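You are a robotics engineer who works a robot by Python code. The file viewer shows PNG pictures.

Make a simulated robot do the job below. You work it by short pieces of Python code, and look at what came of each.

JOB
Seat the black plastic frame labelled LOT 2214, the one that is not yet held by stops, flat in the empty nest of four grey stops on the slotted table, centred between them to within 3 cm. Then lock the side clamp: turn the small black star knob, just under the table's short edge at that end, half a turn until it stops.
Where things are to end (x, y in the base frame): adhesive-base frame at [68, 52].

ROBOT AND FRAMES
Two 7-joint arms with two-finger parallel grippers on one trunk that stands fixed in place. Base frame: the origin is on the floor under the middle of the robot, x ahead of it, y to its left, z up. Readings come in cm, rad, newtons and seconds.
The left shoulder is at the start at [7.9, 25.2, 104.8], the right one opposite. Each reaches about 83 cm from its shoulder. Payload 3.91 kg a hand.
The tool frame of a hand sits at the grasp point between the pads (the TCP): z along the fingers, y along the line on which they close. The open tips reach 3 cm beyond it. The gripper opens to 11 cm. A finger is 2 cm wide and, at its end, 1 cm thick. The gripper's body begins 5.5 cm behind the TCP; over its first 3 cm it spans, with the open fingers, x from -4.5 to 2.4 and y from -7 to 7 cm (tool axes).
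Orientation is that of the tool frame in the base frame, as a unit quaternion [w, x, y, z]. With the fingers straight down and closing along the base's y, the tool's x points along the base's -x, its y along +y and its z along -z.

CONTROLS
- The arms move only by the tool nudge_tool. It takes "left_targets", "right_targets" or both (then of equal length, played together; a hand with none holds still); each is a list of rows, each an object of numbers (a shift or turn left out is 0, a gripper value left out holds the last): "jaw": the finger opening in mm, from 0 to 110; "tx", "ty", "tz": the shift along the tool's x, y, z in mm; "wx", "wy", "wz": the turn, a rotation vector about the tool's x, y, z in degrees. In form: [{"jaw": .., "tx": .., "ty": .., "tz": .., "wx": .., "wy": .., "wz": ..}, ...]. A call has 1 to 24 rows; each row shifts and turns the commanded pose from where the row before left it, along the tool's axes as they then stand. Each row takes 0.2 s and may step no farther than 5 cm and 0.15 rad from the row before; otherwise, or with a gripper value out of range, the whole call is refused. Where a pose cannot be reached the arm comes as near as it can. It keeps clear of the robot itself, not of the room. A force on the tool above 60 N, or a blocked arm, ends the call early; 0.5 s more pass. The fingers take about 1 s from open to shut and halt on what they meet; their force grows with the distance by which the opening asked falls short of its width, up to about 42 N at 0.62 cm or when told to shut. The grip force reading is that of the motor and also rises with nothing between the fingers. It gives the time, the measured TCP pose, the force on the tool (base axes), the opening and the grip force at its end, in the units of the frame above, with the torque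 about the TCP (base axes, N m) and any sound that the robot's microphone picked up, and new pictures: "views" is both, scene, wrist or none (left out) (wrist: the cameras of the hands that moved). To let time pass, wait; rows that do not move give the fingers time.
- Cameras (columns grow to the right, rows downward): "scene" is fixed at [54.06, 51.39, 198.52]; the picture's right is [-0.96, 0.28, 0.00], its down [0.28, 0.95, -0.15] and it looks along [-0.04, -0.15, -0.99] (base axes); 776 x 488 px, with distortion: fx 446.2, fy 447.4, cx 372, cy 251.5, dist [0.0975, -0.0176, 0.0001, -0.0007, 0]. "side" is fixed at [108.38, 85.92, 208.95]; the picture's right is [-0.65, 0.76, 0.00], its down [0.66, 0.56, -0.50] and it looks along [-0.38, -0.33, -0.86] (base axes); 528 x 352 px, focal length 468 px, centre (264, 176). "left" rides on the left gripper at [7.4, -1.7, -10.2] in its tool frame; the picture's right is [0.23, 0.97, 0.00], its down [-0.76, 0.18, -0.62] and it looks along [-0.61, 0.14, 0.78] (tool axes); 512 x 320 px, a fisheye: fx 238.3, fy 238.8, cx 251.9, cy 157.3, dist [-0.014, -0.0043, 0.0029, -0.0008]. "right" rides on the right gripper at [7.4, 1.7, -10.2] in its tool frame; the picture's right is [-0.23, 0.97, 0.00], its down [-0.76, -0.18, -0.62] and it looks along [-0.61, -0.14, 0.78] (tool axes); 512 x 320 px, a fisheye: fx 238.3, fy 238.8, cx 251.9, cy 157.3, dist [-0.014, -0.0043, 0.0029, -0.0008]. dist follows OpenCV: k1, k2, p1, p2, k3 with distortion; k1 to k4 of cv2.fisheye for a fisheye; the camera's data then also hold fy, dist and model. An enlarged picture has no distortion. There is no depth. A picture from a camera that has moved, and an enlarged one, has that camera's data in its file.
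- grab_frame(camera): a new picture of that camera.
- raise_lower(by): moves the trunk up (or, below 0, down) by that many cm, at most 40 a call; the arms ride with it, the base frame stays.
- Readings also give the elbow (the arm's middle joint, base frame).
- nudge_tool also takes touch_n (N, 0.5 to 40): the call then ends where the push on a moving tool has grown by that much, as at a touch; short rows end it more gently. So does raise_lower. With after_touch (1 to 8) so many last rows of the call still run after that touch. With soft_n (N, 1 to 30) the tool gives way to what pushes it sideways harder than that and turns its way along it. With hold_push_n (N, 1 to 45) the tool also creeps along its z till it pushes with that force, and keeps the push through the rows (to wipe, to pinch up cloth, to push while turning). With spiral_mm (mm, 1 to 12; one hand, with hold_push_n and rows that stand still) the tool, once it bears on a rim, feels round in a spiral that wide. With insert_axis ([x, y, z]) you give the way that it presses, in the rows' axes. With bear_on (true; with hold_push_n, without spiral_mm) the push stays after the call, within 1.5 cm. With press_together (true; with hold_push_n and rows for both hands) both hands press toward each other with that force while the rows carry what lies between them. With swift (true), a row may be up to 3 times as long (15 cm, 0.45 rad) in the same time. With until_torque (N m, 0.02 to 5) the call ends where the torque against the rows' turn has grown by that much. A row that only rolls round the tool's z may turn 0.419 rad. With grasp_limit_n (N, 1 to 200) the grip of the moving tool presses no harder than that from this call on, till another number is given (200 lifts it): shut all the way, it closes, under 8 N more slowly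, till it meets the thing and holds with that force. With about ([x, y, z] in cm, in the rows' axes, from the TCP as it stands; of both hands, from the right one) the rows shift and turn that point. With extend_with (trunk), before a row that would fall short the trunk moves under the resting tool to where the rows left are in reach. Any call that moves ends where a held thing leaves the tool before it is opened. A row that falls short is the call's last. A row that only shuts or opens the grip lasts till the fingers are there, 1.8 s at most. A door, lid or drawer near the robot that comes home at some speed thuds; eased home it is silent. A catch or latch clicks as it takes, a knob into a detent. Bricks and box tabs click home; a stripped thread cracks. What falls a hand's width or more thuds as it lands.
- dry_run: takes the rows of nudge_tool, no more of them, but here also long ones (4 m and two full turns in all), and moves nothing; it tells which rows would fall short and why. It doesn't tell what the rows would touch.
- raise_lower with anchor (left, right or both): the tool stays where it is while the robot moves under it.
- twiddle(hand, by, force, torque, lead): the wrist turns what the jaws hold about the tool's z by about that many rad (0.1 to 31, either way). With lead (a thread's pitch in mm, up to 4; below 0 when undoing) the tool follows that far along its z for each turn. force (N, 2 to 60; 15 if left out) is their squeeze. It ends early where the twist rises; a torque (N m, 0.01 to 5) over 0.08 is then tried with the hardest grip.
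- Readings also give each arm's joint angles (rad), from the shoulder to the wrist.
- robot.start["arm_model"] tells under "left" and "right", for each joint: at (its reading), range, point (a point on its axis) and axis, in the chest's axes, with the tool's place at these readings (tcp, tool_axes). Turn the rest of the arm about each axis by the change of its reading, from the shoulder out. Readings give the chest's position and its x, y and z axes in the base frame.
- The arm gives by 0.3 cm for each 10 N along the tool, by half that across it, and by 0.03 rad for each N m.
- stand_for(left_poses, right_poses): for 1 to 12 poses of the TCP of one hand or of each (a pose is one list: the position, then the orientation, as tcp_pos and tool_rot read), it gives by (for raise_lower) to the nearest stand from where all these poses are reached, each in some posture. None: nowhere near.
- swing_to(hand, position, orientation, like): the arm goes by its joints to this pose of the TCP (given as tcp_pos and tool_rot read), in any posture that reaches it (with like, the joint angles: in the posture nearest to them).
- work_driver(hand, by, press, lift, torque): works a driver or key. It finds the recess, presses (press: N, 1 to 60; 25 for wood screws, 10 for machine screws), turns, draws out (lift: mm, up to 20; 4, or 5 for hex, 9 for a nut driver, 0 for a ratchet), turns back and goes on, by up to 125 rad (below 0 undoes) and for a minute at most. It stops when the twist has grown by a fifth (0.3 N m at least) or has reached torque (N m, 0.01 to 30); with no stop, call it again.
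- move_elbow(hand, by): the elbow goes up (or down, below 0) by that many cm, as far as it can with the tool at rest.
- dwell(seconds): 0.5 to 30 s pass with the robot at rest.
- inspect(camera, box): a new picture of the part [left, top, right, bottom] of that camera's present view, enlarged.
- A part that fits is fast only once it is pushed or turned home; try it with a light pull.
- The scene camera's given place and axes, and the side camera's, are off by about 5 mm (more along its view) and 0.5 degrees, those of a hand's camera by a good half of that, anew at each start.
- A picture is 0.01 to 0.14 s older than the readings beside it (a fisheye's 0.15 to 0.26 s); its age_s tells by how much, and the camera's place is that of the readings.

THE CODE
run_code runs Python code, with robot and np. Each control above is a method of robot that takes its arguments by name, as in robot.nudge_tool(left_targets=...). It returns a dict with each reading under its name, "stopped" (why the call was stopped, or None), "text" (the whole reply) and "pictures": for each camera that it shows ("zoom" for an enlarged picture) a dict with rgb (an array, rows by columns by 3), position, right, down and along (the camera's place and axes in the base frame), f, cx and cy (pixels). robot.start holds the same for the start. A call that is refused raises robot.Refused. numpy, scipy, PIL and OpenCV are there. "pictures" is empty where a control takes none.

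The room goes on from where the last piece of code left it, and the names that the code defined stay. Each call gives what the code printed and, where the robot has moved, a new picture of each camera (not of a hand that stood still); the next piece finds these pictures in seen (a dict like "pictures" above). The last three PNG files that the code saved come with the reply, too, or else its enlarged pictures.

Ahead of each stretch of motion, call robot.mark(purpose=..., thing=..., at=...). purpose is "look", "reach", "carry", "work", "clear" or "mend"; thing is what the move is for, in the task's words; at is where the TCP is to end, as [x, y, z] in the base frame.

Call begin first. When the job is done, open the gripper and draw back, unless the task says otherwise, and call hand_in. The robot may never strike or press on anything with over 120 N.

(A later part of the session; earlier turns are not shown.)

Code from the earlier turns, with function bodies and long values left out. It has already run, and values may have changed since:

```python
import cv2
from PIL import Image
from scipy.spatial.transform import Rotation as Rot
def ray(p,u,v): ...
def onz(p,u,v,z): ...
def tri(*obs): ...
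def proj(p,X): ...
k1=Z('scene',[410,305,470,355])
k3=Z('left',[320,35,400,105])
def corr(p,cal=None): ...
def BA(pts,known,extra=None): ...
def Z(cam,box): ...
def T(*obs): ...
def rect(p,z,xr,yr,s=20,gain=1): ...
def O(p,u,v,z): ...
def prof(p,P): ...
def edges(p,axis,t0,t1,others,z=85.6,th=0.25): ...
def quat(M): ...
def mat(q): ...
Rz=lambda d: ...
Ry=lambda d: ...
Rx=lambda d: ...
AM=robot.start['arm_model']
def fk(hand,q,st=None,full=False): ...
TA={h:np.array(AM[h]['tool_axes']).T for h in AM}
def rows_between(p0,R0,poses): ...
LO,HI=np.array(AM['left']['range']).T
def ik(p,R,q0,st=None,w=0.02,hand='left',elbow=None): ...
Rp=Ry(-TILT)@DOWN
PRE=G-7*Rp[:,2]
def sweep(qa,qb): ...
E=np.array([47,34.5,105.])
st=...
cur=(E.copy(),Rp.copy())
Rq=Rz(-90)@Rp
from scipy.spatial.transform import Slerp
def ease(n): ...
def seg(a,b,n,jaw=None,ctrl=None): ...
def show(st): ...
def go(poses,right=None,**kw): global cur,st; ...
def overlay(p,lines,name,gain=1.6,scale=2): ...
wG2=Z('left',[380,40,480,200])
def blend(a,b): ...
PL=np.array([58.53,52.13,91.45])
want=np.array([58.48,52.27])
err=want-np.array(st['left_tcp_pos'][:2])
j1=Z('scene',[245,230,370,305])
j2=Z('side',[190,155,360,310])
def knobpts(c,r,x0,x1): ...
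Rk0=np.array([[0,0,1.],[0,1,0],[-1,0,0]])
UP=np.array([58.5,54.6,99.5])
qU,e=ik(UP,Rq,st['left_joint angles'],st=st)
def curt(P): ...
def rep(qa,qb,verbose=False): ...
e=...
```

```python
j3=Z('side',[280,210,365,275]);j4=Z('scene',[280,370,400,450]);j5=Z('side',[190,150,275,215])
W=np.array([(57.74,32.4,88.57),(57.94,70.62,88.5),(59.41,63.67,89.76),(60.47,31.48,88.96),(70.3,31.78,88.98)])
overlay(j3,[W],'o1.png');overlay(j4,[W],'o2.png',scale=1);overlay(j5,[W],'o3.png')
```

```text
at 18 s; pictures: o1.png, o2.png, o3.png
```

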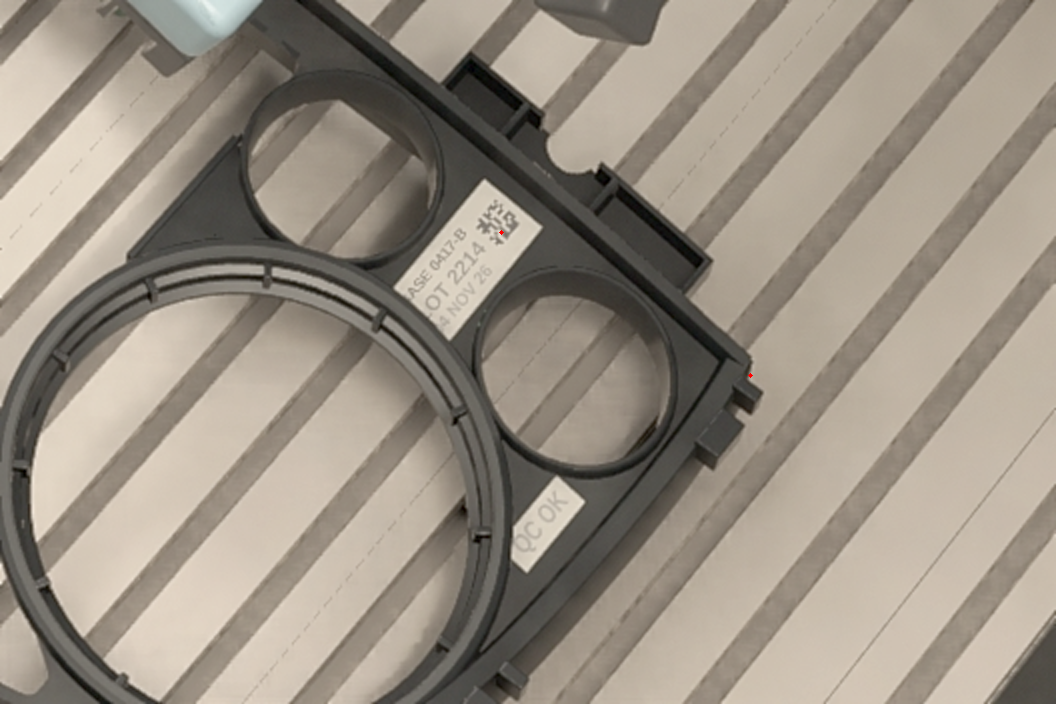

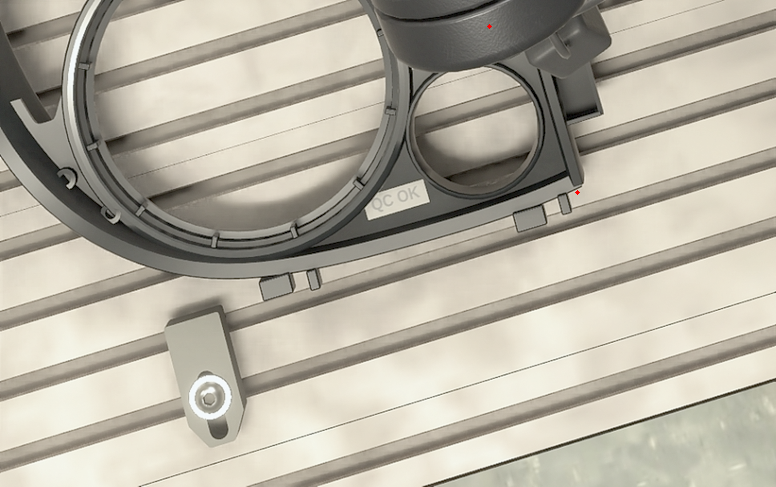

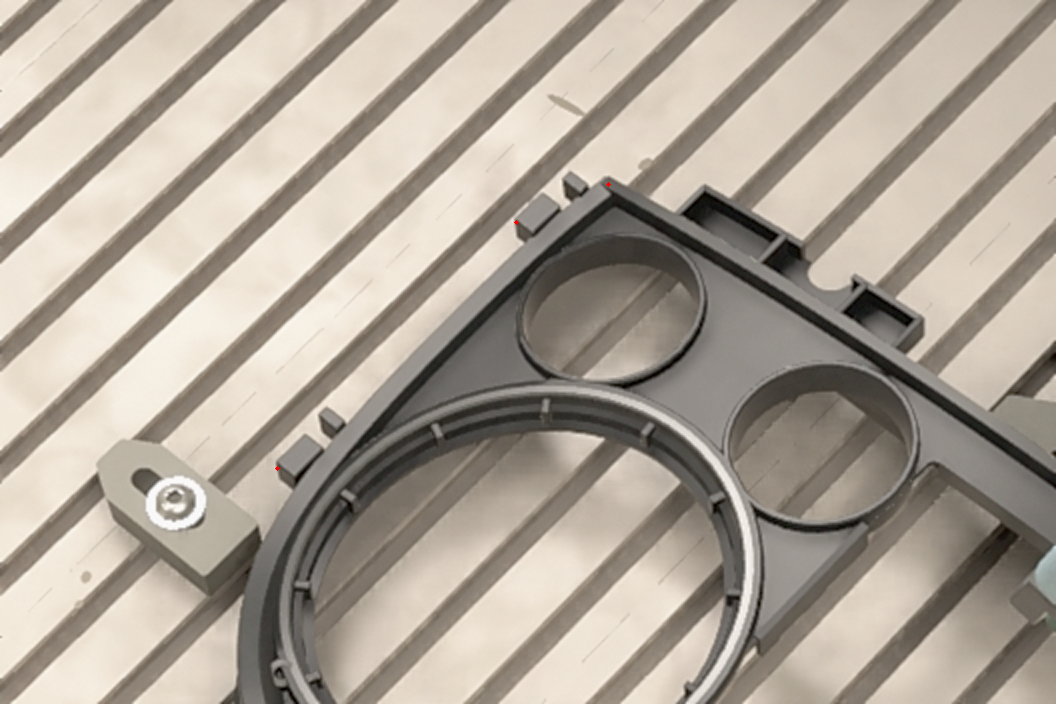

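```python
Rk=Rx(255)@Rk0
S_=Slerp([0,1],Rot.from_matrix([Rq,Rk]))
print('total turn',Rot.from_matrix(Rq.T@Rk).magnitude(), Rot.from_matrix(Rq.T@Rk).as_rotvec())
# direction tilts the short way, roll runs the way that joint 7 allows
def orient(s,Ra,Rb,neg=True):
    ax=np.cross(Ra[:,2],Rb[:,2]);ang=np.arctan2(np.linalg.norm(ax),Ra[:,2]@Rb[:,2]);ax/=np.linalg.norm(ax)
    R1=Rot.from_rotvec(ax*ang).as_matrix()@Ra
    r=Rot.from_matrix(R1.T@Rb).as_rotvec()[2]
    if neg and r>0: r-=2*np.pi
    return Rot.from_rotvec(ax*ang*s).as_matrix()@Ra@Rot.from_rotvec([0,0,r*s]).as_matrix(),r
for s,Pm in ((0.1,[56,54,99]),(0.25,[52,55,99]),(0.4,[47,56,99]),(0.6,[42,58,98])):
    q=np.array(st['left_joint angles'])
    for t in np.linspace(0,1,8)[1:]:
        Rm,r=orient(s*t,Rq,Rk);q,e=ik(PL+(np.array(Pm)-PL)*t,Rm,q,st=st)
    for zz in (86,92):
        qk,e2=ik(np.array([30,60.05,zz]),Rk,[.7,.2,1.5,1.94,1.6,-1.5,.8],st=st,w=1e-3,elbow=np.array([10,32,72]))
        print(s,round(r,2),q,round(e,2),zz,qk,rep(q,qk))
    if s==0.25: rep(q,qk,True)
```

```text
total turn 3.092232301195998 [-0.08 -2.19 -2.19]
0.1 -3.07 [ 2.14  1.13 -1.12  1.07  1.7  -1.81 -1.23] 0.0 86 [ 0.63  0.13  1.51  2.    1.5  -1.55  0.82] minz 86.0 dev 19.6 len 64.6 turn 2.94 curt 11.1
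0.1 -3.07 [ 2.14  1.13 -1.12  1.07  1.7  -1.81 -1.23] 0.0 92 [ 0.64  0.22  1.5   2.1   1.49 -1.55  1.02] minz 92.0 dev 18.8 len 60.9 turn 2.91 curt 11.1
0.25 -3.07 [ 2.02  1.42 -1.09  1.44  1.81 -1.51 -0.69] 0.0 86 [ 0.63  0.13  1.51  2.    1.5  -1.55  0.82] minz 86.0 dev 20.8 len 65.3 turn 2.63 curt 11.1
0.25 -3.07 [ 2.02  1.42 -1.09  1.44  1.81 -1.51 -0.69] 0.0 92 [ 0.64  0.22  1.5   2.1   1.49 -1.55  1.02] minz 92.0 dev 20.6 len 61.6 turn 2.58 curt 11.1
[52. 55. 99.] [ 0.38 -0.3  -0.87] el [ 15.81  57.77 105.24] wr [ 44.74  60.72 115.6 ]
[ 55.02  48.35 102.18] [ 0.43 -0.38 -0.82] el [ 19.22  56.74 103.88] wr [ 46.8   55.61 117.69]
[ 56.41  42.73 104.93] [ 0.48 -0.48 -0.73] el [ 22.04  55.43 101.57] wr [ 47.37  51.95 118.87]
[ 56.52  38.94 107.32] [ 0.52 -0.59 -0.62] el [24.09 53.86 98.47] wr [ 46.73  50.16 119.11]
[ 55.74  37.47 109.12] [ 0.56 -0.68 -0.48] el [25.21 52.08 94.75] wr [ 45.15  50.33 118.25]
[ 54.33  38.43 109.93] [ 0.61 -0.72 -0.32] el [25.32 50.06 90.62] wr [ 42.7   52.14 116.04]
[ 52.3   41.52 109.29] [ 0.69 -0.71 -0.16] el [24.32 47.8  86.33] wr [ 39.25  54.97 112.38]
[ 49.34  46.14 106.9 ] [ 0.78 -0.62 -0.03] el [22.23 45.25 82.15] wr [ 34.5   57.99 107.44]
[ 44.93  51.4  102.8 ] [ 0.88 -0.47  0.05] el [19.07 42.38 78.37] wr [ 28.19  60.32 101.77]
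[38.58 56.35 97.52] [ 0.96 -0.25  0.07] el [14.99 39.18 75.28] wr [20.25 61.19 96.27]
[30.   60.05 92.  ] [1. 0. 0.] el [10.2  35.61 73.15] wr [11.   60.05 91.99]
0.4 -3.07 [ 1.96  1.72 -1.15  1.73  1.92 -1.15 -0.24] 0.0 86 [ 0.63  0.13  1.51  2.    1.5  -1.55  0.82] minz 86.0 dev 24.8 len 71.5 turn 2.42 curt 6.4
0.4 -3.07 [ 1.96  1.72 -1.15  1.73  1.92 -1.15 -0.24] 0.0 92 [ 0.64  0.22  1.5   2.1   1.49 -1.55  1.02] minz 92.0 dev 24.9 len 67.6 turn 2.34 curt 6.4
0.6 -3.07 [ 1.95  2.03 -1.35  1.95  2.08 -0.67  0.17] 0.0 86 [ 0.63  0.13  1.51  2.    1.5  -1.55  0.82] minz 86.0 dev 31.4 len 82.9 turn 2.37 curt 0.4
0.6 -3.07 [ 1.95  2.03 -1.35  1.95  2.08 -0.67  0.17] 0.0 92 [ 0.64  0.22  1.5   2.1   1.49 -1.55  1.02] minz 92.0 dev 31.6 len 78.7 turn 2.29 curt 0.2
at 18 s; pictures: none, as the robot has not moved
```

```python
cur=(np.r_[cur[0][:2],91.42],Rq)
U=np.array([55.5,53.5,99.5]);RU,_=orient(0.1,Rq,Rk)
robot.mark(purpose='clear',thing='black plastic frame LOT 2214',at=[float(v) for v in U])
b=cur[0]
ps=[(b,Rq,45),(b+[0,0.3,1.5],Rq,52),(b+[-0.1,0.7,3.8],Rq,60),(b+[-1.2,1.1,6.3],orient(0.035,Rq,Rk)[0],62),(b+[-2.3,1.3,7.5],orient(0.07,Rq,Rk)[0],62),(U,RU,62)]
go(ps)
q=np.array(st['left_joint angles'])
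for zz in (84,86,89):
  for ex in (4,8,11):
    qk,e2=ik(np.array([30,60.05,zz]),Rk,[.7,.2,1.5,1.94,1.6,-1.5,.8],st=st,w=1e-3,elbow=np.array([ex,32,72]))
    print(zz,qk,fk('left',qk,st,True)[2][3],rep(q,qk))
```

```text
stopped None t 20.5
  left_tcp_pos [55.46, 53.66, 99.56]
  left_tool_rot [0.16, 0.569, 0.801, -0.09]
  left_contact_force [0.4, -0.6, -0.2]
  left_torque [0.02, 0.04, 0.0]
  left_finger_gap 6.27
  left_grasp_force 0.2
  left_joint angles [2.121, 1.136, -1.082, 1.1, 1.693, -1.824, -1.208]
  left_elbow [24.41, 54.25, 106.03]
  chest position [6.31, 0.1, 105.94]
84 [ 0.44  0.12  1.39  1.96  1.62 -1.34  0.76] [ 4.12 32.28 72.4 ] minz 84.0 dev 19.6 len 64.1 turn 2.94 curt 11.1
84 [ 0.57  0.1   1.47  1.96  1.54 -1.48  0.76] [ 7.98 31.74 72.06] minz 84.0 dev 19.0 len 64.0 turn 2.94 curt 11.1
84 [ 0.67  0.1   1.53  1.96  1.48 -1.58  0.75] [10.97 31.54 72.16] minz 84.0 dev 18.6 len 64.2 turn 2.94 curt 11.1
86 [ 0.45  0.15  1.4   2.    1.61 -1.35  0.82] [ 4.27 33.08 72.57] minz 86.0 dev 19.4 len 62.9 turn 2.93 curt 11.1
86 [ 0.57  0.13  1.47  2.    1.54 -1.48  0.82] [ 8.06 32.57 72.24] minz 86.0 dev 18.9 len 62.9 turn 2.93 curt 11.1
86 [ 0.67  0.12  1.53  2.    1.48 -1.58  0.82] [10.99 32.37 72.33] minz 86.0 dev 18.6 len 63.1 turn 2.93 curt 11.1
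89 [ 0.46  0.19  1.41  2.05  1.6  -1.36  0.92] [ 4.53 34.51 72.91] minz 89.0 dev 18.8 len 61.1 turn 2.92 curt 11.1
89 [ 0.58  0.18  1.47  2.05  1.53 -1.48  0.92] [ 8.21 34.04 72.6 ] minz 89.0 dev 18.5 len 61.1 turn 2.92 curt 11.1
89 [ 0.67  0.17  1.52  2.05  1.48 -1.58  0.92] [11.04 33.84 72.69] minz 89.0 dev 18.3 len 61.3 turn 2.92 curt 11.1
at 20 s; pictures: scene, left, side
```

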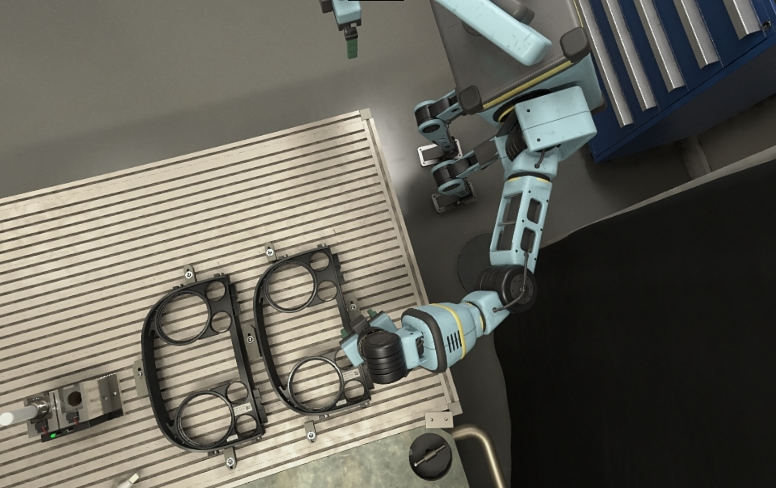

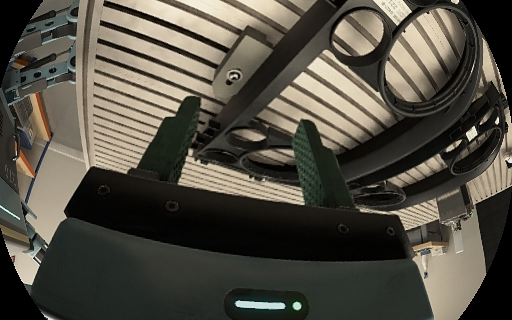

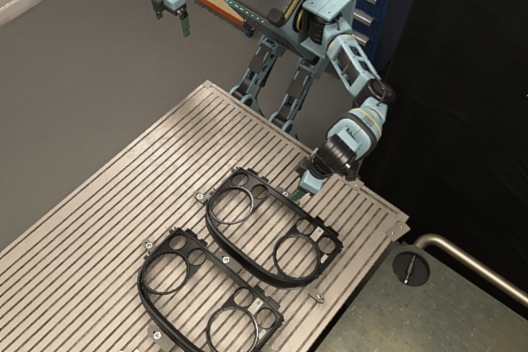

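```python
HP=np.array([(x,y,3) for x in(-1,1) for y in(-4.2,4.2)]+[(x,y,-1) for x in(-1,1) for y in(-5,5)]+[(x,y,z) for x in(-4.5,2.4) for y in(-7,7) for z in(-5.5,-9)]+[(9.5,-1.7,-10)])
def tdist(P):
    d=np.maximum(0,np.c_[36.9-P[:,0],P[:,2]-86.5]);a=np.linalg.norm(d,axis=1)
    k=np.linalg.norm(P-[35.5,60.05,83.8],axis=1)-2.1
    return min(a.min(),k.min())
for Ek in ([30,60.05,86],[30,60.05,89],[29,60.05,89],[29,60.05,91],[30,60.05,92]):
    qk,e2=ik(np.array(Ek),Rk,[.7,.2,1.5,1.94,1.6,-1.5,.8],st=st,w=1e-3,elbow=np.array([10,32,72]))
    out=[fk('left',q+(qk-q)*t,st,True) for t in np.linspace(0,1,101)]
    print(Ek,qk,rep(q,qk),'hand',round(min(tdist(o[0]+HP@o[1].T) for o in out),1),'forearm',round(min(tdist(np.linspace(o[2][3],o[2][5],8)) for o in out),1))
sc=seen['scene'];sc['cam']='scene';sd=seen['side'];sd['cam']='side'
print('pole base',O(sc,493,268,2))
```

```text
[30, 60.05, 86] [ 0.63  0.13  1.51  2.    1.5  -1.55  0.82] minz 86.0 dev 18.7 len 63.0 turn 2.93 curt 11.1 hand -0.7 forearm 6.1
[30, 60.05, 89] [ 0.64  0.17  1.51  2.05  1.49 -1.55  0.92] minz 89.0 dev 18.4 len 61.2 turn 2.92 curt 11.1 hand -0.2 forearm 6.8
[29, 60.05, 89] [ 0.64  0.17  1.54  2.06  1.51 -1.58  0.92] minz 89.0 dev 18.2 len 61.7 turn 2.92 curt 10.1 hand 0.1 forearm 7.0
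[29, 60.05, 91] [ 0.64  0.21  1.53  2.09  1.51 -1.58  0.98] minz 91.0 dev 17.9 len 60.4 turn 2.91 curt 10.1 hand 1.8 forearm 7.6
[30, 60.05, 92] [ 0.64  0.22  1.5   2.1   1.49 -1.55  1.02] minz 92.0 dev 17.9 len 59.3 turn 2.91 curt 11.1 hand 2.4 forearm 7.7
pole base [-6.33 46.52  2.  ]
at 20 s; pictures: none, as the robot has not moved
```

```python
Ek=np.array([29,60.05,92.3])
qk,e2=ik(Ek,Rk,[.7,.2,1.5,1.94,1.6,-1.5,.8],st=st,w=1e-3,elbow=np.array([10,32,72]))
robot.mark(purpose='reach',thing='small black star knob',at=[33.4,60.05,83.8])
try:
    st=robot.swing_to(hand='left',position=[float(v) for v in Ek],orientation=[float(v) for v in quat(Rk)],like=[float(v) for v in qk])
    cur=(Ek,Rk);print(st['text'])
except robot.Refused as ex: print('refused',ex)
```

```text
clock: 23.5
left_tcp_pos: [59.39, 45.43, 90.72]
left_tool_rot: [0.343, 0.431, 0.816, -0.176]
left_contact_force: [-4.6, 2.8, 0.1]
left_torque: [0.04, 0.07, -0.24]
left_finger_gap: 6.27
left_grasp_force: 1.1
left_joint angles: [1.454, 1.115, -0.548, 1.344, 1.817, -1.367, -0.922]
left_elbow: [22.0, 54.54, 96.56]
right_tcp_pos: [40.92, -9.1, 110.4]
right_tool_rot: [-0.001, 0.0, 1.0, 0.0]
right_contact_force: [-0.5, -0.5, 0.0]
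right_torque: [0.03, -0.01, 0.01]
right_finger_gap: 11.01
right_grasp_force: 0.0
right_joint angles: [2.594, 0.466, -1.333, 1.812, -1.058, 1.873, -1.667]
right_elbow: [35.61, -37.5, 118.63]
trunk travel left (down, up): [-31.0, 20.5]
chest position: [6.28, -0.0, 105.81]
chest axes: [[0.838, -0.0003, -0.5456], [0.0, 1.0, -0.0005], [0.5456, 0.0004, 0.838]]
stops so far: 1, the hardest at 79 N
stopped (left hand): the force on the tool passed its limit at 79 N (the readings are from after the stop); the commanded pose is now the measured one
at 23 s; hardest force stop 79 N; pictures: scene, left, side
```

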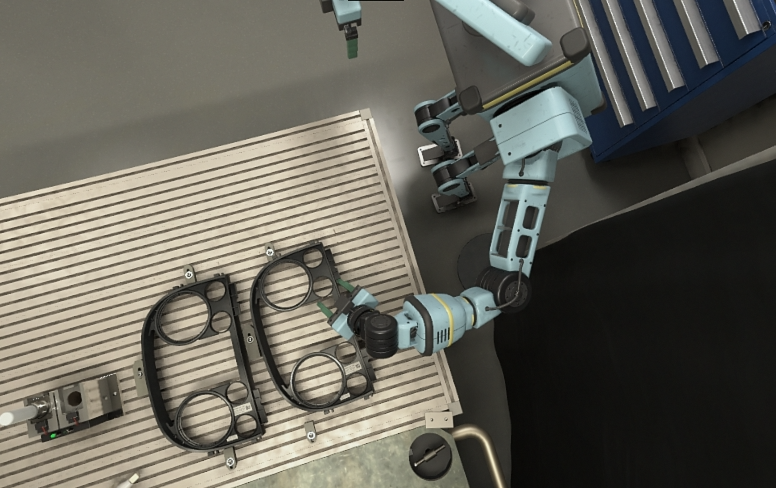

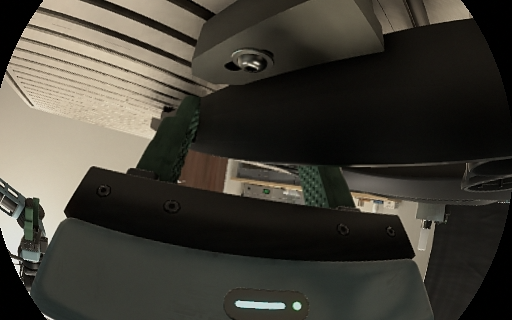

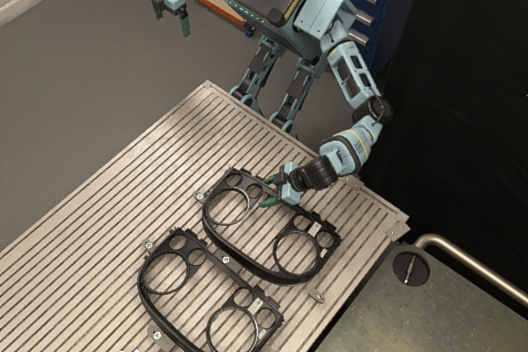

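```python
cur=(np.array(st['left_tcp_pos']),mat(st['left_tool_rot']))
print(cur[1]);print(cur[0]+HP@cur[1].T)
x1=Z('scene',[225,230,400,450]);x2=Z('side',[190,155,360,310]);x3=Z('scene',[295,255,400,345])
```

```text
[[-0.39  0.82  0.41]
 [ 0.58  0.57 -0.58]
 [-0.71  0.01 -0.7 ]]
[[ 57.55  40.72  89.29]
 [ 64.47  45.48  89.36]
 [ 56.76  41.88  87.86]
 [ 63.68  46.64  87.94]
 [ 55.26  42.6   92.09]
 [ 63.5   48.26  92.18]
 [ 54.47  43.76  90.67]
 [ 62.71  49.43  90.75]
 [ 53.15  42.05  97.73]
 [ 51.72  44.09 100.19]
 [ 64.68  49.98  97.85]
 [ 63.26  52.02 100.31]
 [ 50.43  46.07  92.82]
 [ 49.01  48.11  95.28]
 [ 61.97  54.    92.94]
 [ 60.54  56.04  95.4 ]
 [ 50.17  55.83  90.98]]
at 23 s; pictures: 164_zoom.png, 165_zoom.png, 166_zoom.png
```

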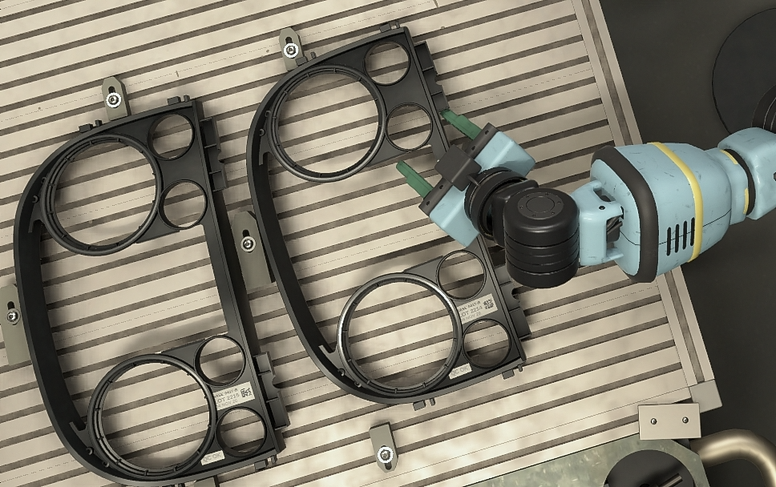

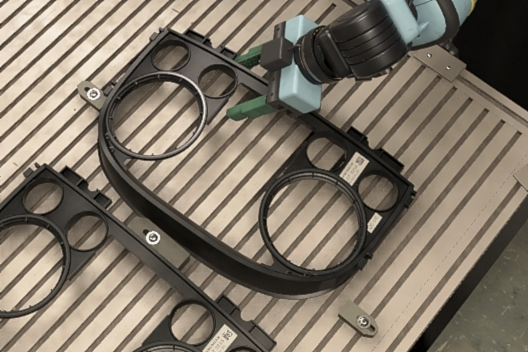

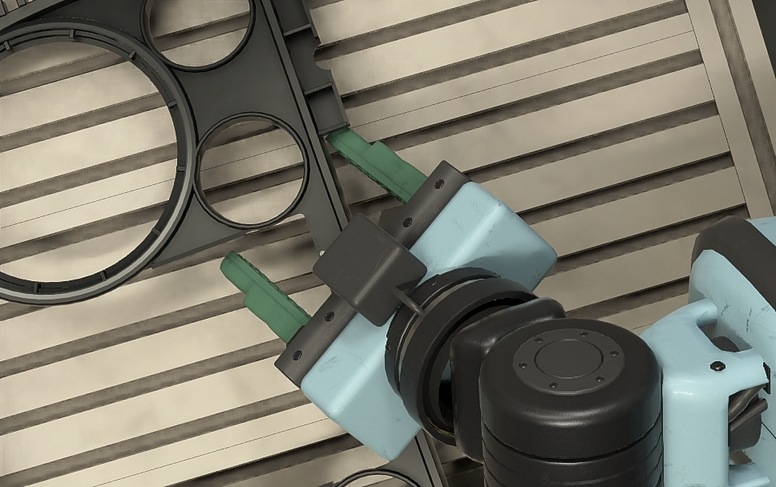

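```python
y1=Z('scene',[245,230,370,305]);y2=Z('side',[190,150,275,215]);y3=Z('scene',[280,350,400,430])
```

```text
at 23 s; pictures: 167_zoom.png, 168_zoom.png, 169_zoom.png
```

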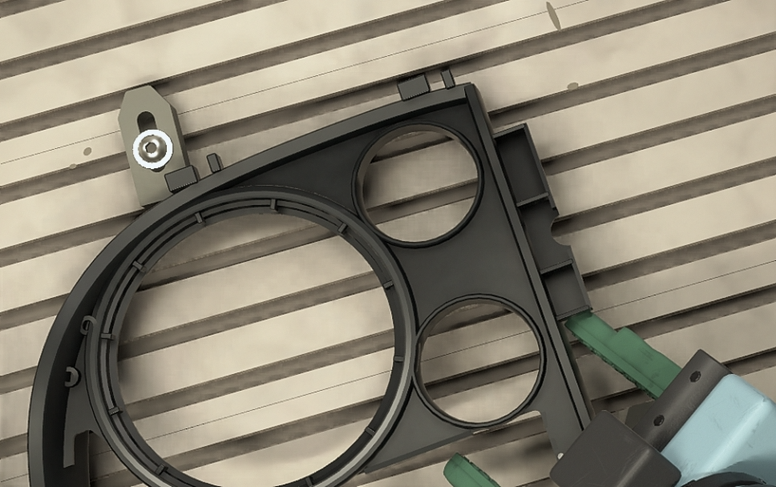

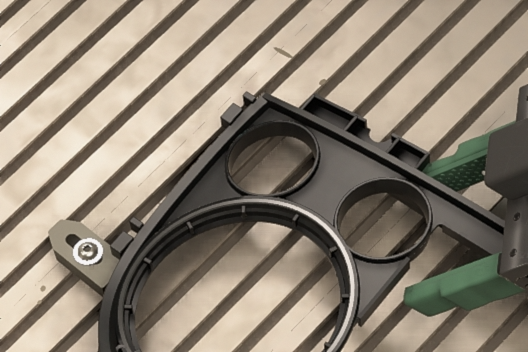

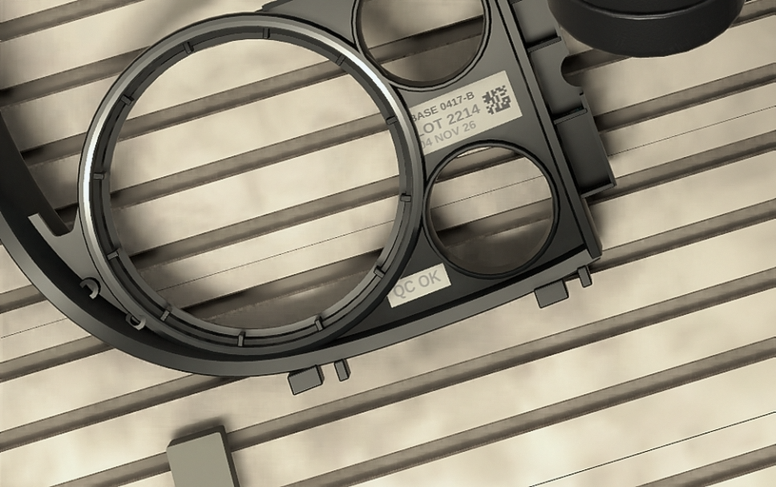

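```python
y4=Z('side',[280,210,365,275]);y5=Z('scene',[215,300,300,380]);y6=Z('side',[195,235,270,290])
```

```text
at 23 s; pictures: 170_zoom.png, 171_zoom.png, 172_zoom.png
```

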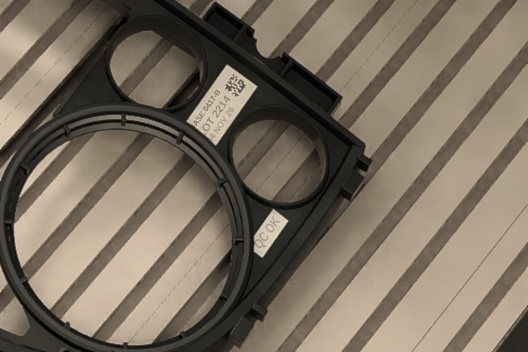

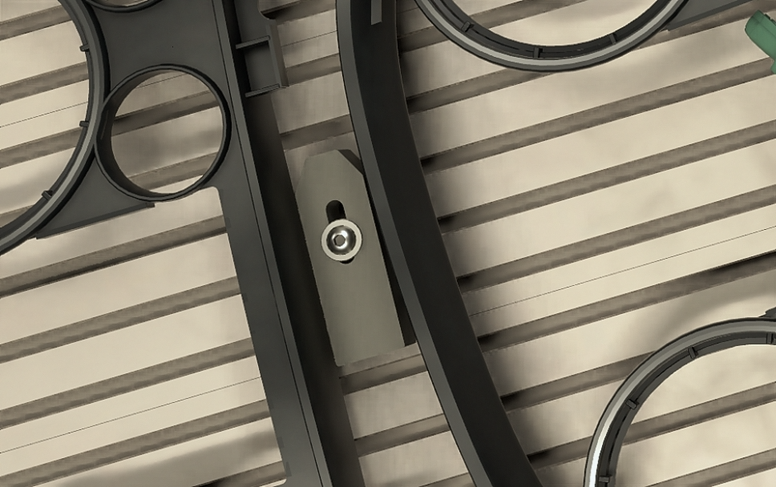

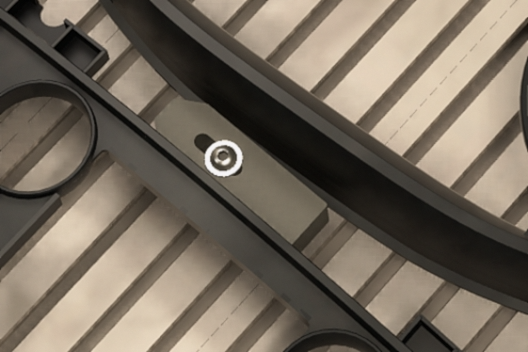

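```python
ca=T((y1,472,84),(y2,264,94));cb=T((y3,591,259),(y4,366,144));qr=T((y3,497,99),(y4,236,85))
print(ca,cb,qr,T((y1,397,84),(y2,220,114)),T((y1,164,174),(y2,110,240)),T((y3,293,394),(y4,242,343)))
d=cb[0]-ca[0];print('yaw',np.degrees(np.arctan2(-d[0],d[1])))
q1_=np.array(st['left_joint angles']);fr=(q1_[3]-q[3])/(qk[3]-q[3]);qt=q+(q1_-q)/fr
print(fr,qt,fk('left',qt,st,True))
print(qk)
```

```text
(array([59.21, 30.81, 88.41]), [0.03, 0.03]) (array([56.75, 68.9 , 89.31]), [0.15, 0.15]) (array([58.58, 62.09, 89.84]), [0.05, 0.05]) (array([62.02, 30.14, 89.12]), [0.01, 0.01]) (array([71.71, 31.16, 89.51]), [0.01, 0.01]) (array([68.98, 70.44, 88.96]), [0.05, 0.05])
yaw 3.695532521529265
0.24290647066216842 [-0.62  1.05  1.12  2.1   2.2   0.06 -0.03] (array([44.96, 56.35, 97.42]), array([[ 0.  ,  0.02,  1.  ],
       [-0.73,  0.68, -0.01],
       [-0.68, -0.73,  0.02]]), [array([  7.96,  18.2 , 104.71]), array([  7.96,  25.2 , 104.71]), array([  3.32,  33.86, 102.91]), array([-4.85, 55.4 , 98.33]), array([ 5.11, 57.77, 97.48]), array([25.97, 56.6 , 97.07]), array([31.46, 56.53, 97.17])])
[ 0.64  0.23  1.53  2.1   1.51 -1.58  1.03]
at 23 s; pictures: none, as the robot has not moved
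```

```python
Rg=Rz(3.9)@Rq;G2=np.array([58.68,50.85,91.5])
robot.mark(purpose='mend',thing='black plastic frame LOT 2214',at=[float(v) for v in G2])
b=cur[0]-2.5*cur[1][:,2]
ps=[(cur[0]-1.0*cur[1][:,2],cur[1]),(b,cur[1])]+seg((b,cur[1]),(G2-1.3*Rg[:,2],Rg),8)
for p,R in ps:
    F=p+np.array([(x,y,z) for y in(-3.13,3.13) for x in(-1,1) for z in (0,3)])@R.T
    wall=59.21+(F[:,1]-30.81)*(-2.46/38.09)
    print(p,'outer gap %.1f inner gap %.1f minz %.1f'%((wall-F[:,0])[:4].min(),(F[:,0]-wall-1.7)[4:].min(),F[:,2].min()))
go(ps,touch_n=12)
```

```text
[58.98 46.01 91.42] outer gap 0.5 inner gap 1.4 minz 88.6
[58.37 46.89 92.48] outer gap 1.0 inner gap 0.8 minz 89.6
Traceback (most recent call last):
  File "code46", line 5, in <module>
    for p,R in ps:
        ^^^
ValueError: too many values to unpack (expected 2)
at 23 s; pictures: none, as the robot has not moved
```

```python
ok=True
for pp in ps:
    p,R=pp[:2]
    F=p+np.array([(x,y,z) for y in(-3.13,3.13) for x in(-1,1) for z in (0,3)])@R.T
    wall=59.21+(F[:,1]-30.81)*(-2.46/38.09)
    g=((wall-F[:,0])[:4].min(),(F[:,0]-wall-1.7)[4:].min(),F[:,2].min());print(p,np.array(g));ok&=min(g[:2])>0.4
if ok:
    robot.mark(purpose='mend',thing='black plastic frame LOT 2214',at=[float(v) for v in G2])
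    go(ps,touch_n=12)
    y1=Z('scene',[245,230,370,305]);y2=Z('side',[190,150,275,215]);y3=Z('scene',[280,350,400,430])
```

```text
[58.98 46.01 91.42] [ 0.47  1.39 88.58]
[58.37 46.89 92.48] [ 1.03  0.84 89.63]
[58.39 47.26 92.5 ] [ 1.17  0.97 89.57]
[58.43 47.78 92.53] [ 1.37  1.16 89.51]
[58.47 48.4  92.56] [ 1.59  1.37 89.45]
[58.51 49.08 92.6 ] [ 1.82  1.59 89.42]
[58.55 49.76 92.64] [ 2.02  1.8  89.43]
[58.59 50.38 92.68] [ 2.18  1.97 89.46]
[58.63 50.9  92.71] [ 2.3   2.11 89.52]
[58.65 51.27 92.73] [ 2.37  2.2  89.57]
stopped None t 26.8
  left_tcp_pos [58.79, 51.2, 92.7]
  left_tool_rot [0.121, 0.67, 0.724, -0.113]
  left_contact_force [-0.2, -0.1, -0.1]
  left_torque [0.02, -0.05, 0.0]
  left_finger_gap 6.25
  left_grasp_force 0.0
  left_joint angles [1.911, 0.918, -0.803, 0.908, 1.433, -1.923, -1.525]
  left_elbow [29.99, 50.11, 101.48]
  chest position [6.2, -0.14, 105.9]
at 27 s; pictures: scene, left, side, 174_zoom.png, 175_zoom.png, 176_zoom.png
```

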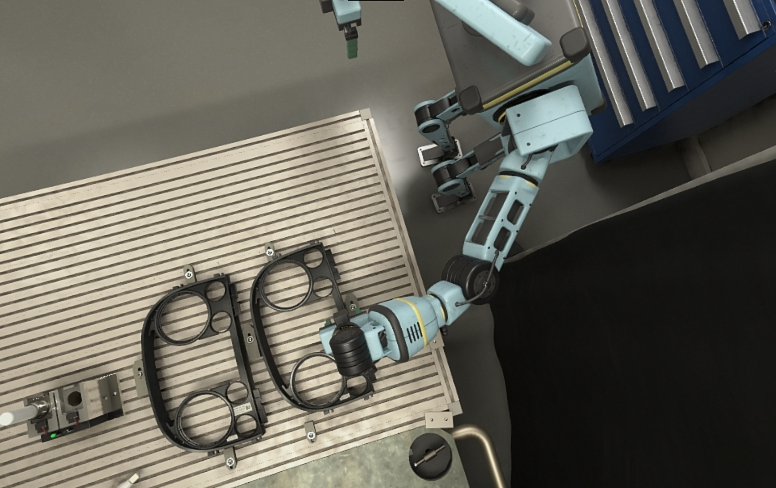

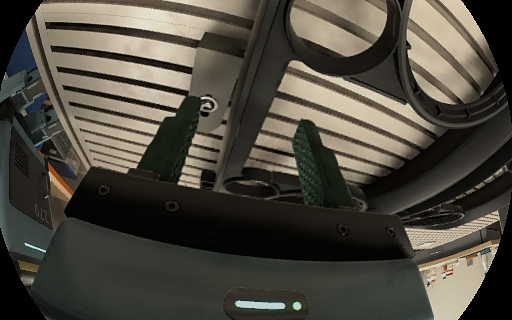

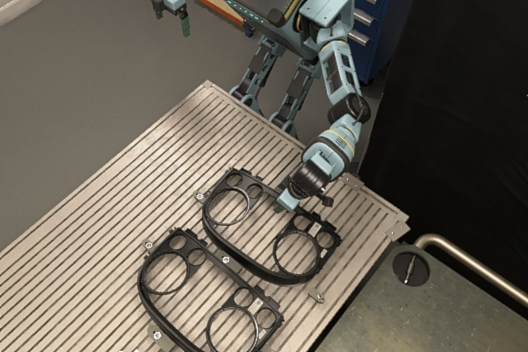

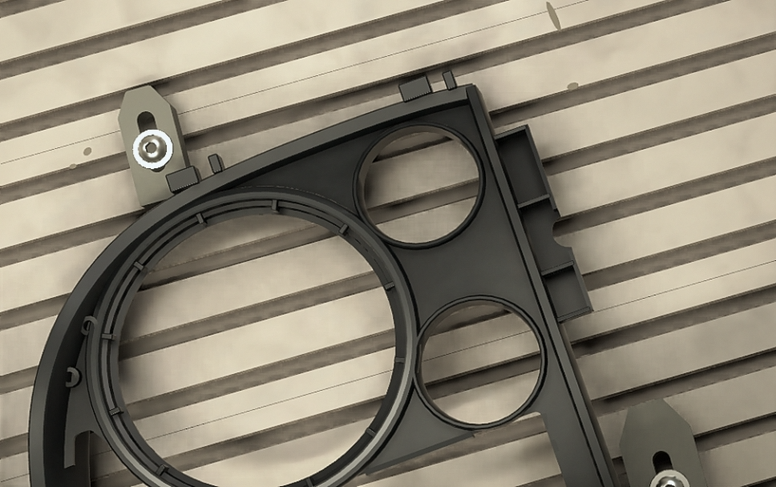

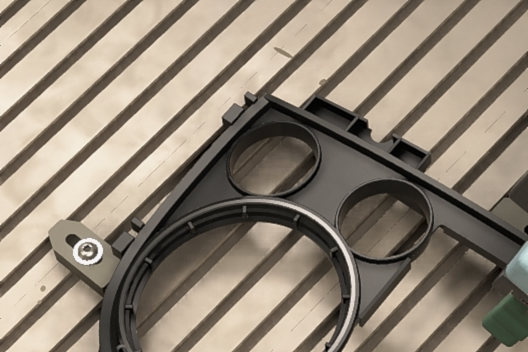

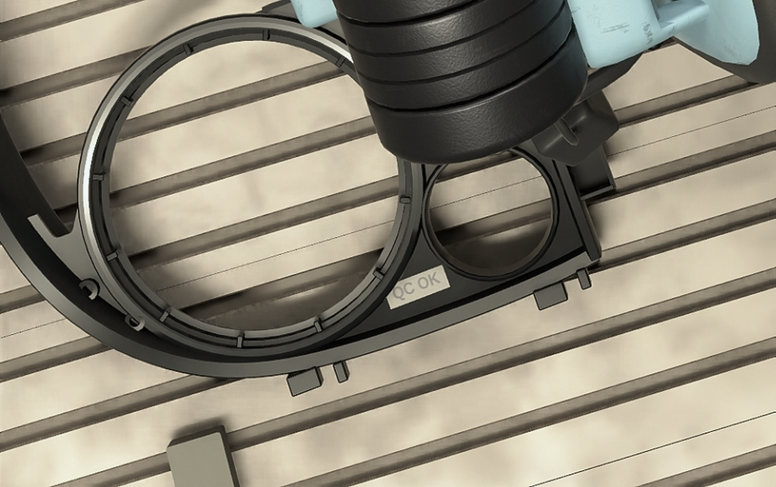

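```python
Rg=Rz(3.6)@Rq;G2=np.array([58.6,50.9,91.55])
robot.mark(purpose='mend',thing='black plastic frame LOT 2214',at=[float(v) for v in G2])
go([((cur[0]+G2)/2,Rg,48),(G2,Rg,34),(G2,Rg,0)])
wM=Z('left',[380,40,480,200]);Image.fromarray(blend(wG2,wM)).save('b2.png')
y1=Z('scene',[245,230,370,305]);y3=Z('scene',[280,350,400,430])
Image.fromarray(y1['rgb']).save('y1.png');Image.fromarray(y3['rgb']).save('y3.png')
```

```text
stopped None t 28.2
  left_tcp_pos [58.62, 51.0, 91.5]
  left_tool_rot [0.12, 0.67, 0.723, -0.114]
  left_contact_force [-2.1, 0.4, 0.3]
  left_torque [-0.03, 0.01, -0.01]
  left_finger_gap 1.85
  left_grasp_force 41.8
  left_joint angles [1.874, 0.927, -0.796, 0.937, 1.442, -1.902, -1.515]
  left_elbow [29.31, 50.47, 100.71]
  chest position [6.18, -0.14, 105.91]
at 28 s; pictures: scene, left, side, b2.png, y1.png, y3.png
```

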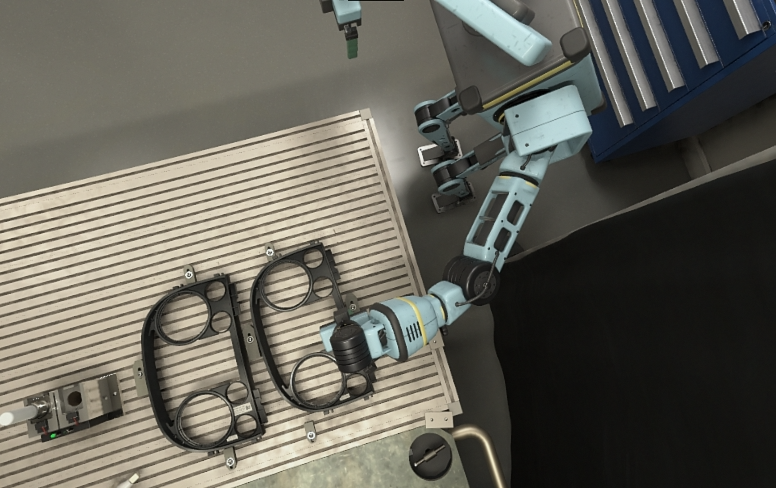

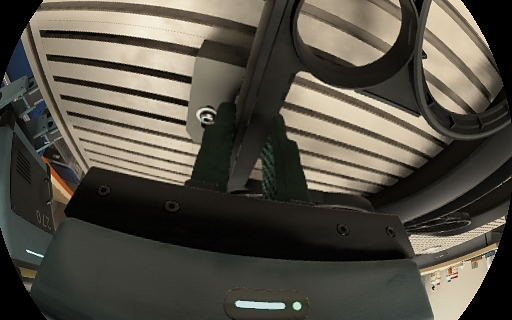

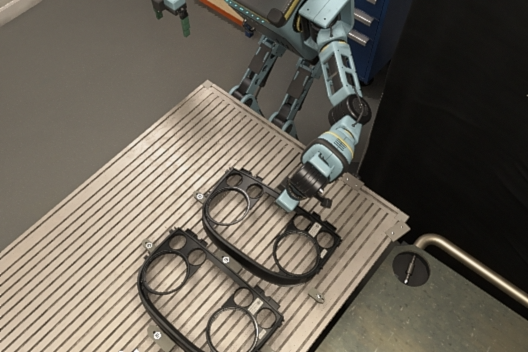

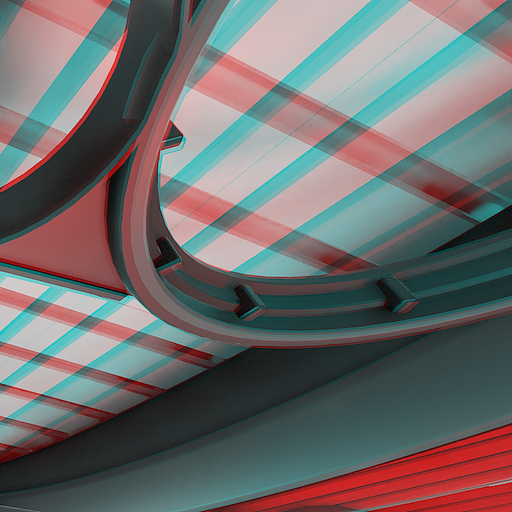

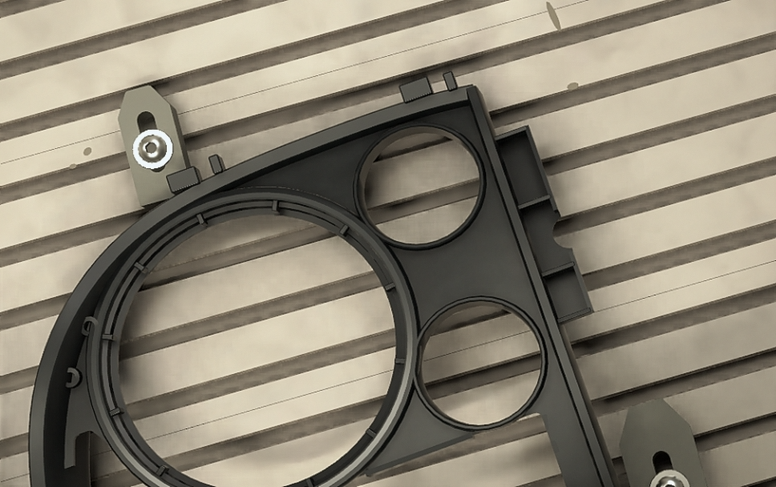

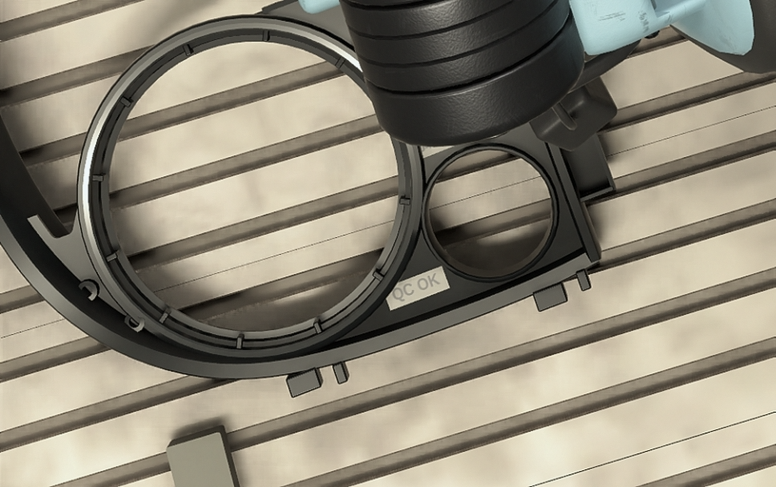

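```python
PL2=np.array([58.53,52.35,91.45])
robot.mark(purpose='mend',thing='black plastic frame LOT 2214',at=[float(v) for v in PL2])
ps=seg(cur,(PL2,Rq),6)
ps=[(p+[0,0,h],R) for (p,R,_),h in zip(ps,(.2,.3,.3,.3,.25,0))]
go(ps,touch_n=15)
j3=Z('side',[280,210,365,275]);j4=Z('scene',[225,230,400,450]);j5=Z('side',[190,150,275,215])
overlay(j3,[W],'o1.png',scale=1);overlay(j4,[W],'o2.png',scale=1,gain=1.1);overlay(j5,[W],'o3.png',scale=1)
```

```text
stopped None t 29.8
  left_tcp_pos [58.62, 52.36, 91.49]
  left_tool_rot [0.117, 0.691, 0.704, -0.115]
  left_contact_force [1.4, 0.2, 0.9]
  left_torque [-0.18, 0.23, 0.01]
  left_finger_gap 1.85
  left_grasp_force 41.9
  left_joint angles [1.909, 0.909, -0.812, 0.848, 1.414, -1.923, -1.639]
  left_elbow [29.91, 49.95, 101.51]
  chest position [6.2, -0.16, 105.91]
at 30 s; pictures: scene, left, side, o1.png, o2.png, o3.png
```

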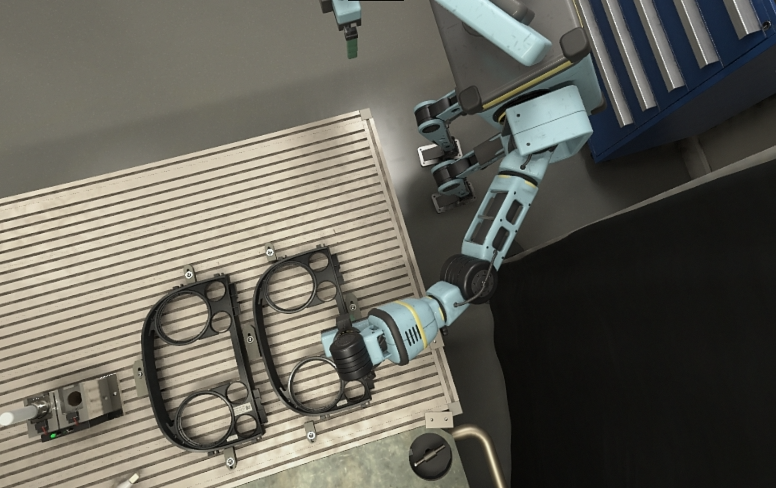

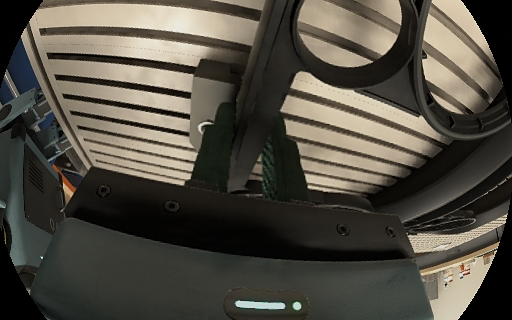

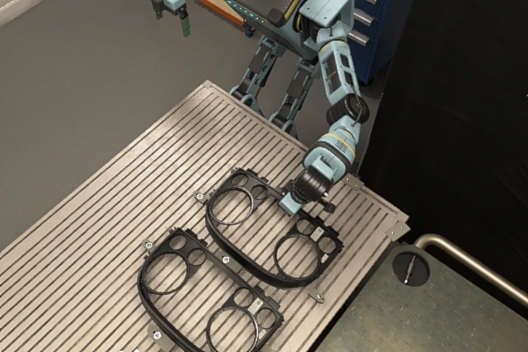

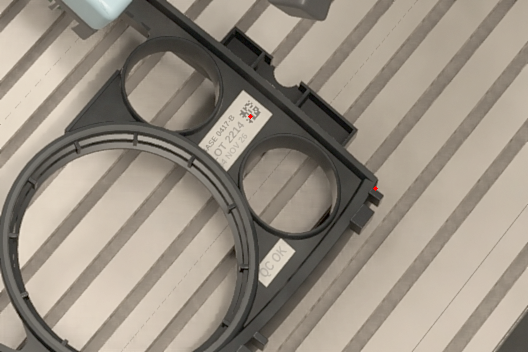

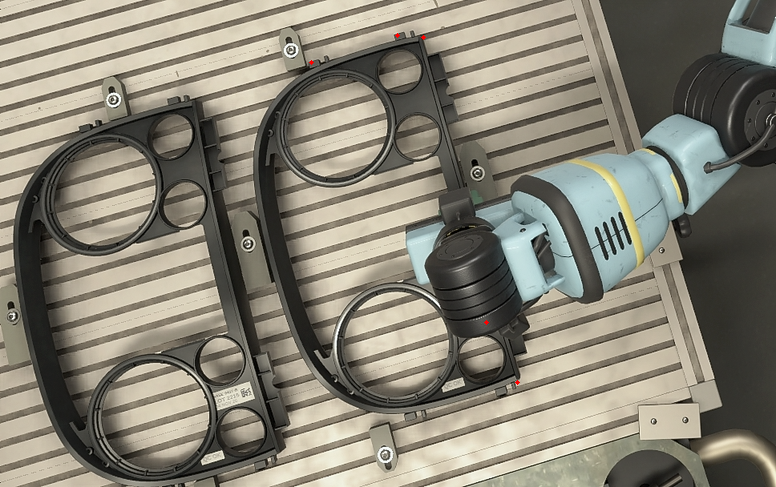

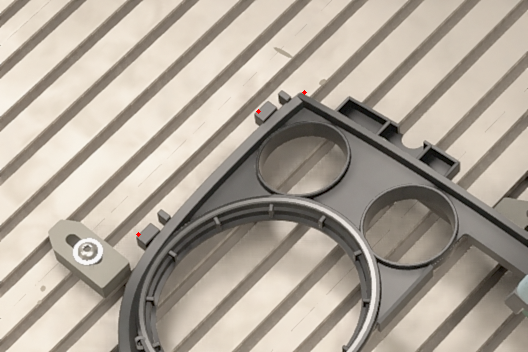

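```python
mL=AM['left'];PT=np.array(mL['point']);AX=np.array(mL['axis']);AX/=np.linalg.norm(AX,axis=1)[:,None];AT=np.array(mL['at'])
KK=[np.array([[0,-a[2],a[1]],[a[2],0,-a[0]],[-a[1],a[0],0]]) for a in AX]
def fkj(q):
    R=np.array(st['chest axes']).T;t=np.array(st['chest position']);P=[];A_=[]
    for i in range(7):
        P.append(R@PT[i]+t);A_.append(R@AX[i]);d=q[i]-AT[i]
        Ri=np.eye(3)+np.sin(d)*KK[i]+(1-np.cos(d))*KK[i]@KK[i]
        t=t+R@(PT[i]-Ri@PT[i]);R=R@Ri
    p=R@np.array(mL['tcp'])+t;P=np.array(P);A_=np.array(A_)
    return p,R@TA['left'],P,np.r_[np.cross(A_,p-P).T/30,A_.T]
def follow(q,poses,sub=4):
    q=np.array(q,float);out=[]
    for ps_ in poses:
        for k in range(sub+1):
            p,R,P,J=fkj(q)
            e=np.r_[(ps_[0]-p)/30,cv2.Rodrigues(ps_[1]@R.T)[0].ravel()]/max(1,sub-k)
            q=np.clip(q+J.T@np.linalg.solve(J@J.T+1e-4*np.eye(6),e),LO,HI)
        out.append((q.copy(),fkj(q)[2]))
    return out
print(follow([2.285,1.173,-1.134,2.035,1.621,-1.836,0.852],seg((E,Rp),(PRE,Rp),11,ctrl=[62,12,104]))[-1][0],'real [2.25,0.07,-1.351,0.956,1.265,-1.599,0.859]')
a0=(np.array([59.39,45.43,90.72]),mat([0.343,0.431,0.816,-0.176]))
print(follow([1.454,1.115,-0.548,1.344,1.817,-1.367,-0.922],seg(a0,(np.array([58.79,51.2,92.7]),Rz(3.9)@Rq),10))[-1][0],'real [1.911,0.918,-0.803,0.908,1.433,-1.923,-1.525]')
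U=np.array([58,54,98.]);KP=np.array([29.5,60.05,83.8])
qU=follow(st['left_joint angles'],seg(cur,(U,Rq),4))[-1][0];print(qU)
def sm(t): t=np.clip(t,0,1);return 0.5*t+0.5*t*t*(3-2*t)
ax_=np.cross(Rq[:,2],Rk[:,2]);ang_=np.arctan2(np.linalg.norm(ax_),Rq[:,2]@Rk[:,2]);ax_/=np.linalg.norm(ax_);r_=orient(1,Rq,Rk)[1]
def path(x,n=36):
    t1,r0,r1,p0_,yawb,pitb,cy,cz=x;out=[]
    for t in np.arange(1,n+1)/n:
        s=sm((t-p0_)/(1-p0_));c1=np.array([50,cy,cz]);c2=np.array([27,cy,cz])
        p=(1-s)**3*U+3*s*(1-s)**2*c1+3*s*s*(1-s)*c2+s**3*KP
        R=Rz(yawb*np.sin(np.pi*t))@Ry(-pitb*np.sin(np.pi*t))@cv2.Rodrigues(ax_*ang_*sm(t/t1))[0]@Rq@cv2.Rodrigues(np.array([0,0,r_*sm((t-r0)/(r1-r0))]))[0]
        out.append((p,R))
    return out
for x in ([1,0,1,0,0,0,57,102],[.4,.3,1,0,0,0,57,102],[.35,.3,.75,.3,0,0,57,102],[.4,.3,1,0,30,0,60,102],[.4,.3,1,0,0,20,57,104]):
    pa_=path(x);o=follow(qU,pa_);print(x,o[-1][0],o[-1][1][3],'curt',round(min(curt(k[1][3]) for k in o),1))
```

```text
[ 2.26  0.07 -1.37  0.95  1.29 -1.59  0.86] real [2.25,0.07,-1.351,0.956,1.265,-1.599,0.859]
[ 1.92  0.92 -0.83  0.9   1.44 -1.91 -1.54] real [1.911,0.918,-0.803,0.908,1.433,-1.923,-1.525]
[ 2.11  0.87 -0.86  0.69  1.36 -2.01 -1.73]
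[1, 0, 1, 0, 0, 0, 57, 102] [ 2.66  2.57 -2.22  1.95  2.86 -0.49 -0.05] [-14.45  45.17  90.23] curt 0.6
[0.4, 0.3, 1, 0, 0, 0, 57, 102] [ 1.6   2.06 -2.11  1.95  1.3   1.04  1.89] [ -4.38  55.61 110.47] curt 0.4
[0.35, 0.3, 0.75, 0.3, 0, 0, 57, 102] [ 2.55  2.54 -2.25  1.95  0.05  0.48  2.82] [-15.36  45.92  92.98] curt 0.3
[0.4, 0.3, 1, 0, 30, 0, 60, 102] [ 2.5   2.5  -2.26  1.95  0.19  0.49  2.7 ] [-15.27  46.74  94.36] curt 0.4
[0.4, 0.3, 1, 0, 0, 20, 57, 104] [ 2.66  2.57 -2.22  1.95  2.86 -0.49 -0.06] [-14.46  45.17  90.26] curt 0.1
at 30 s; pictures: none, as the robot has not moved
```

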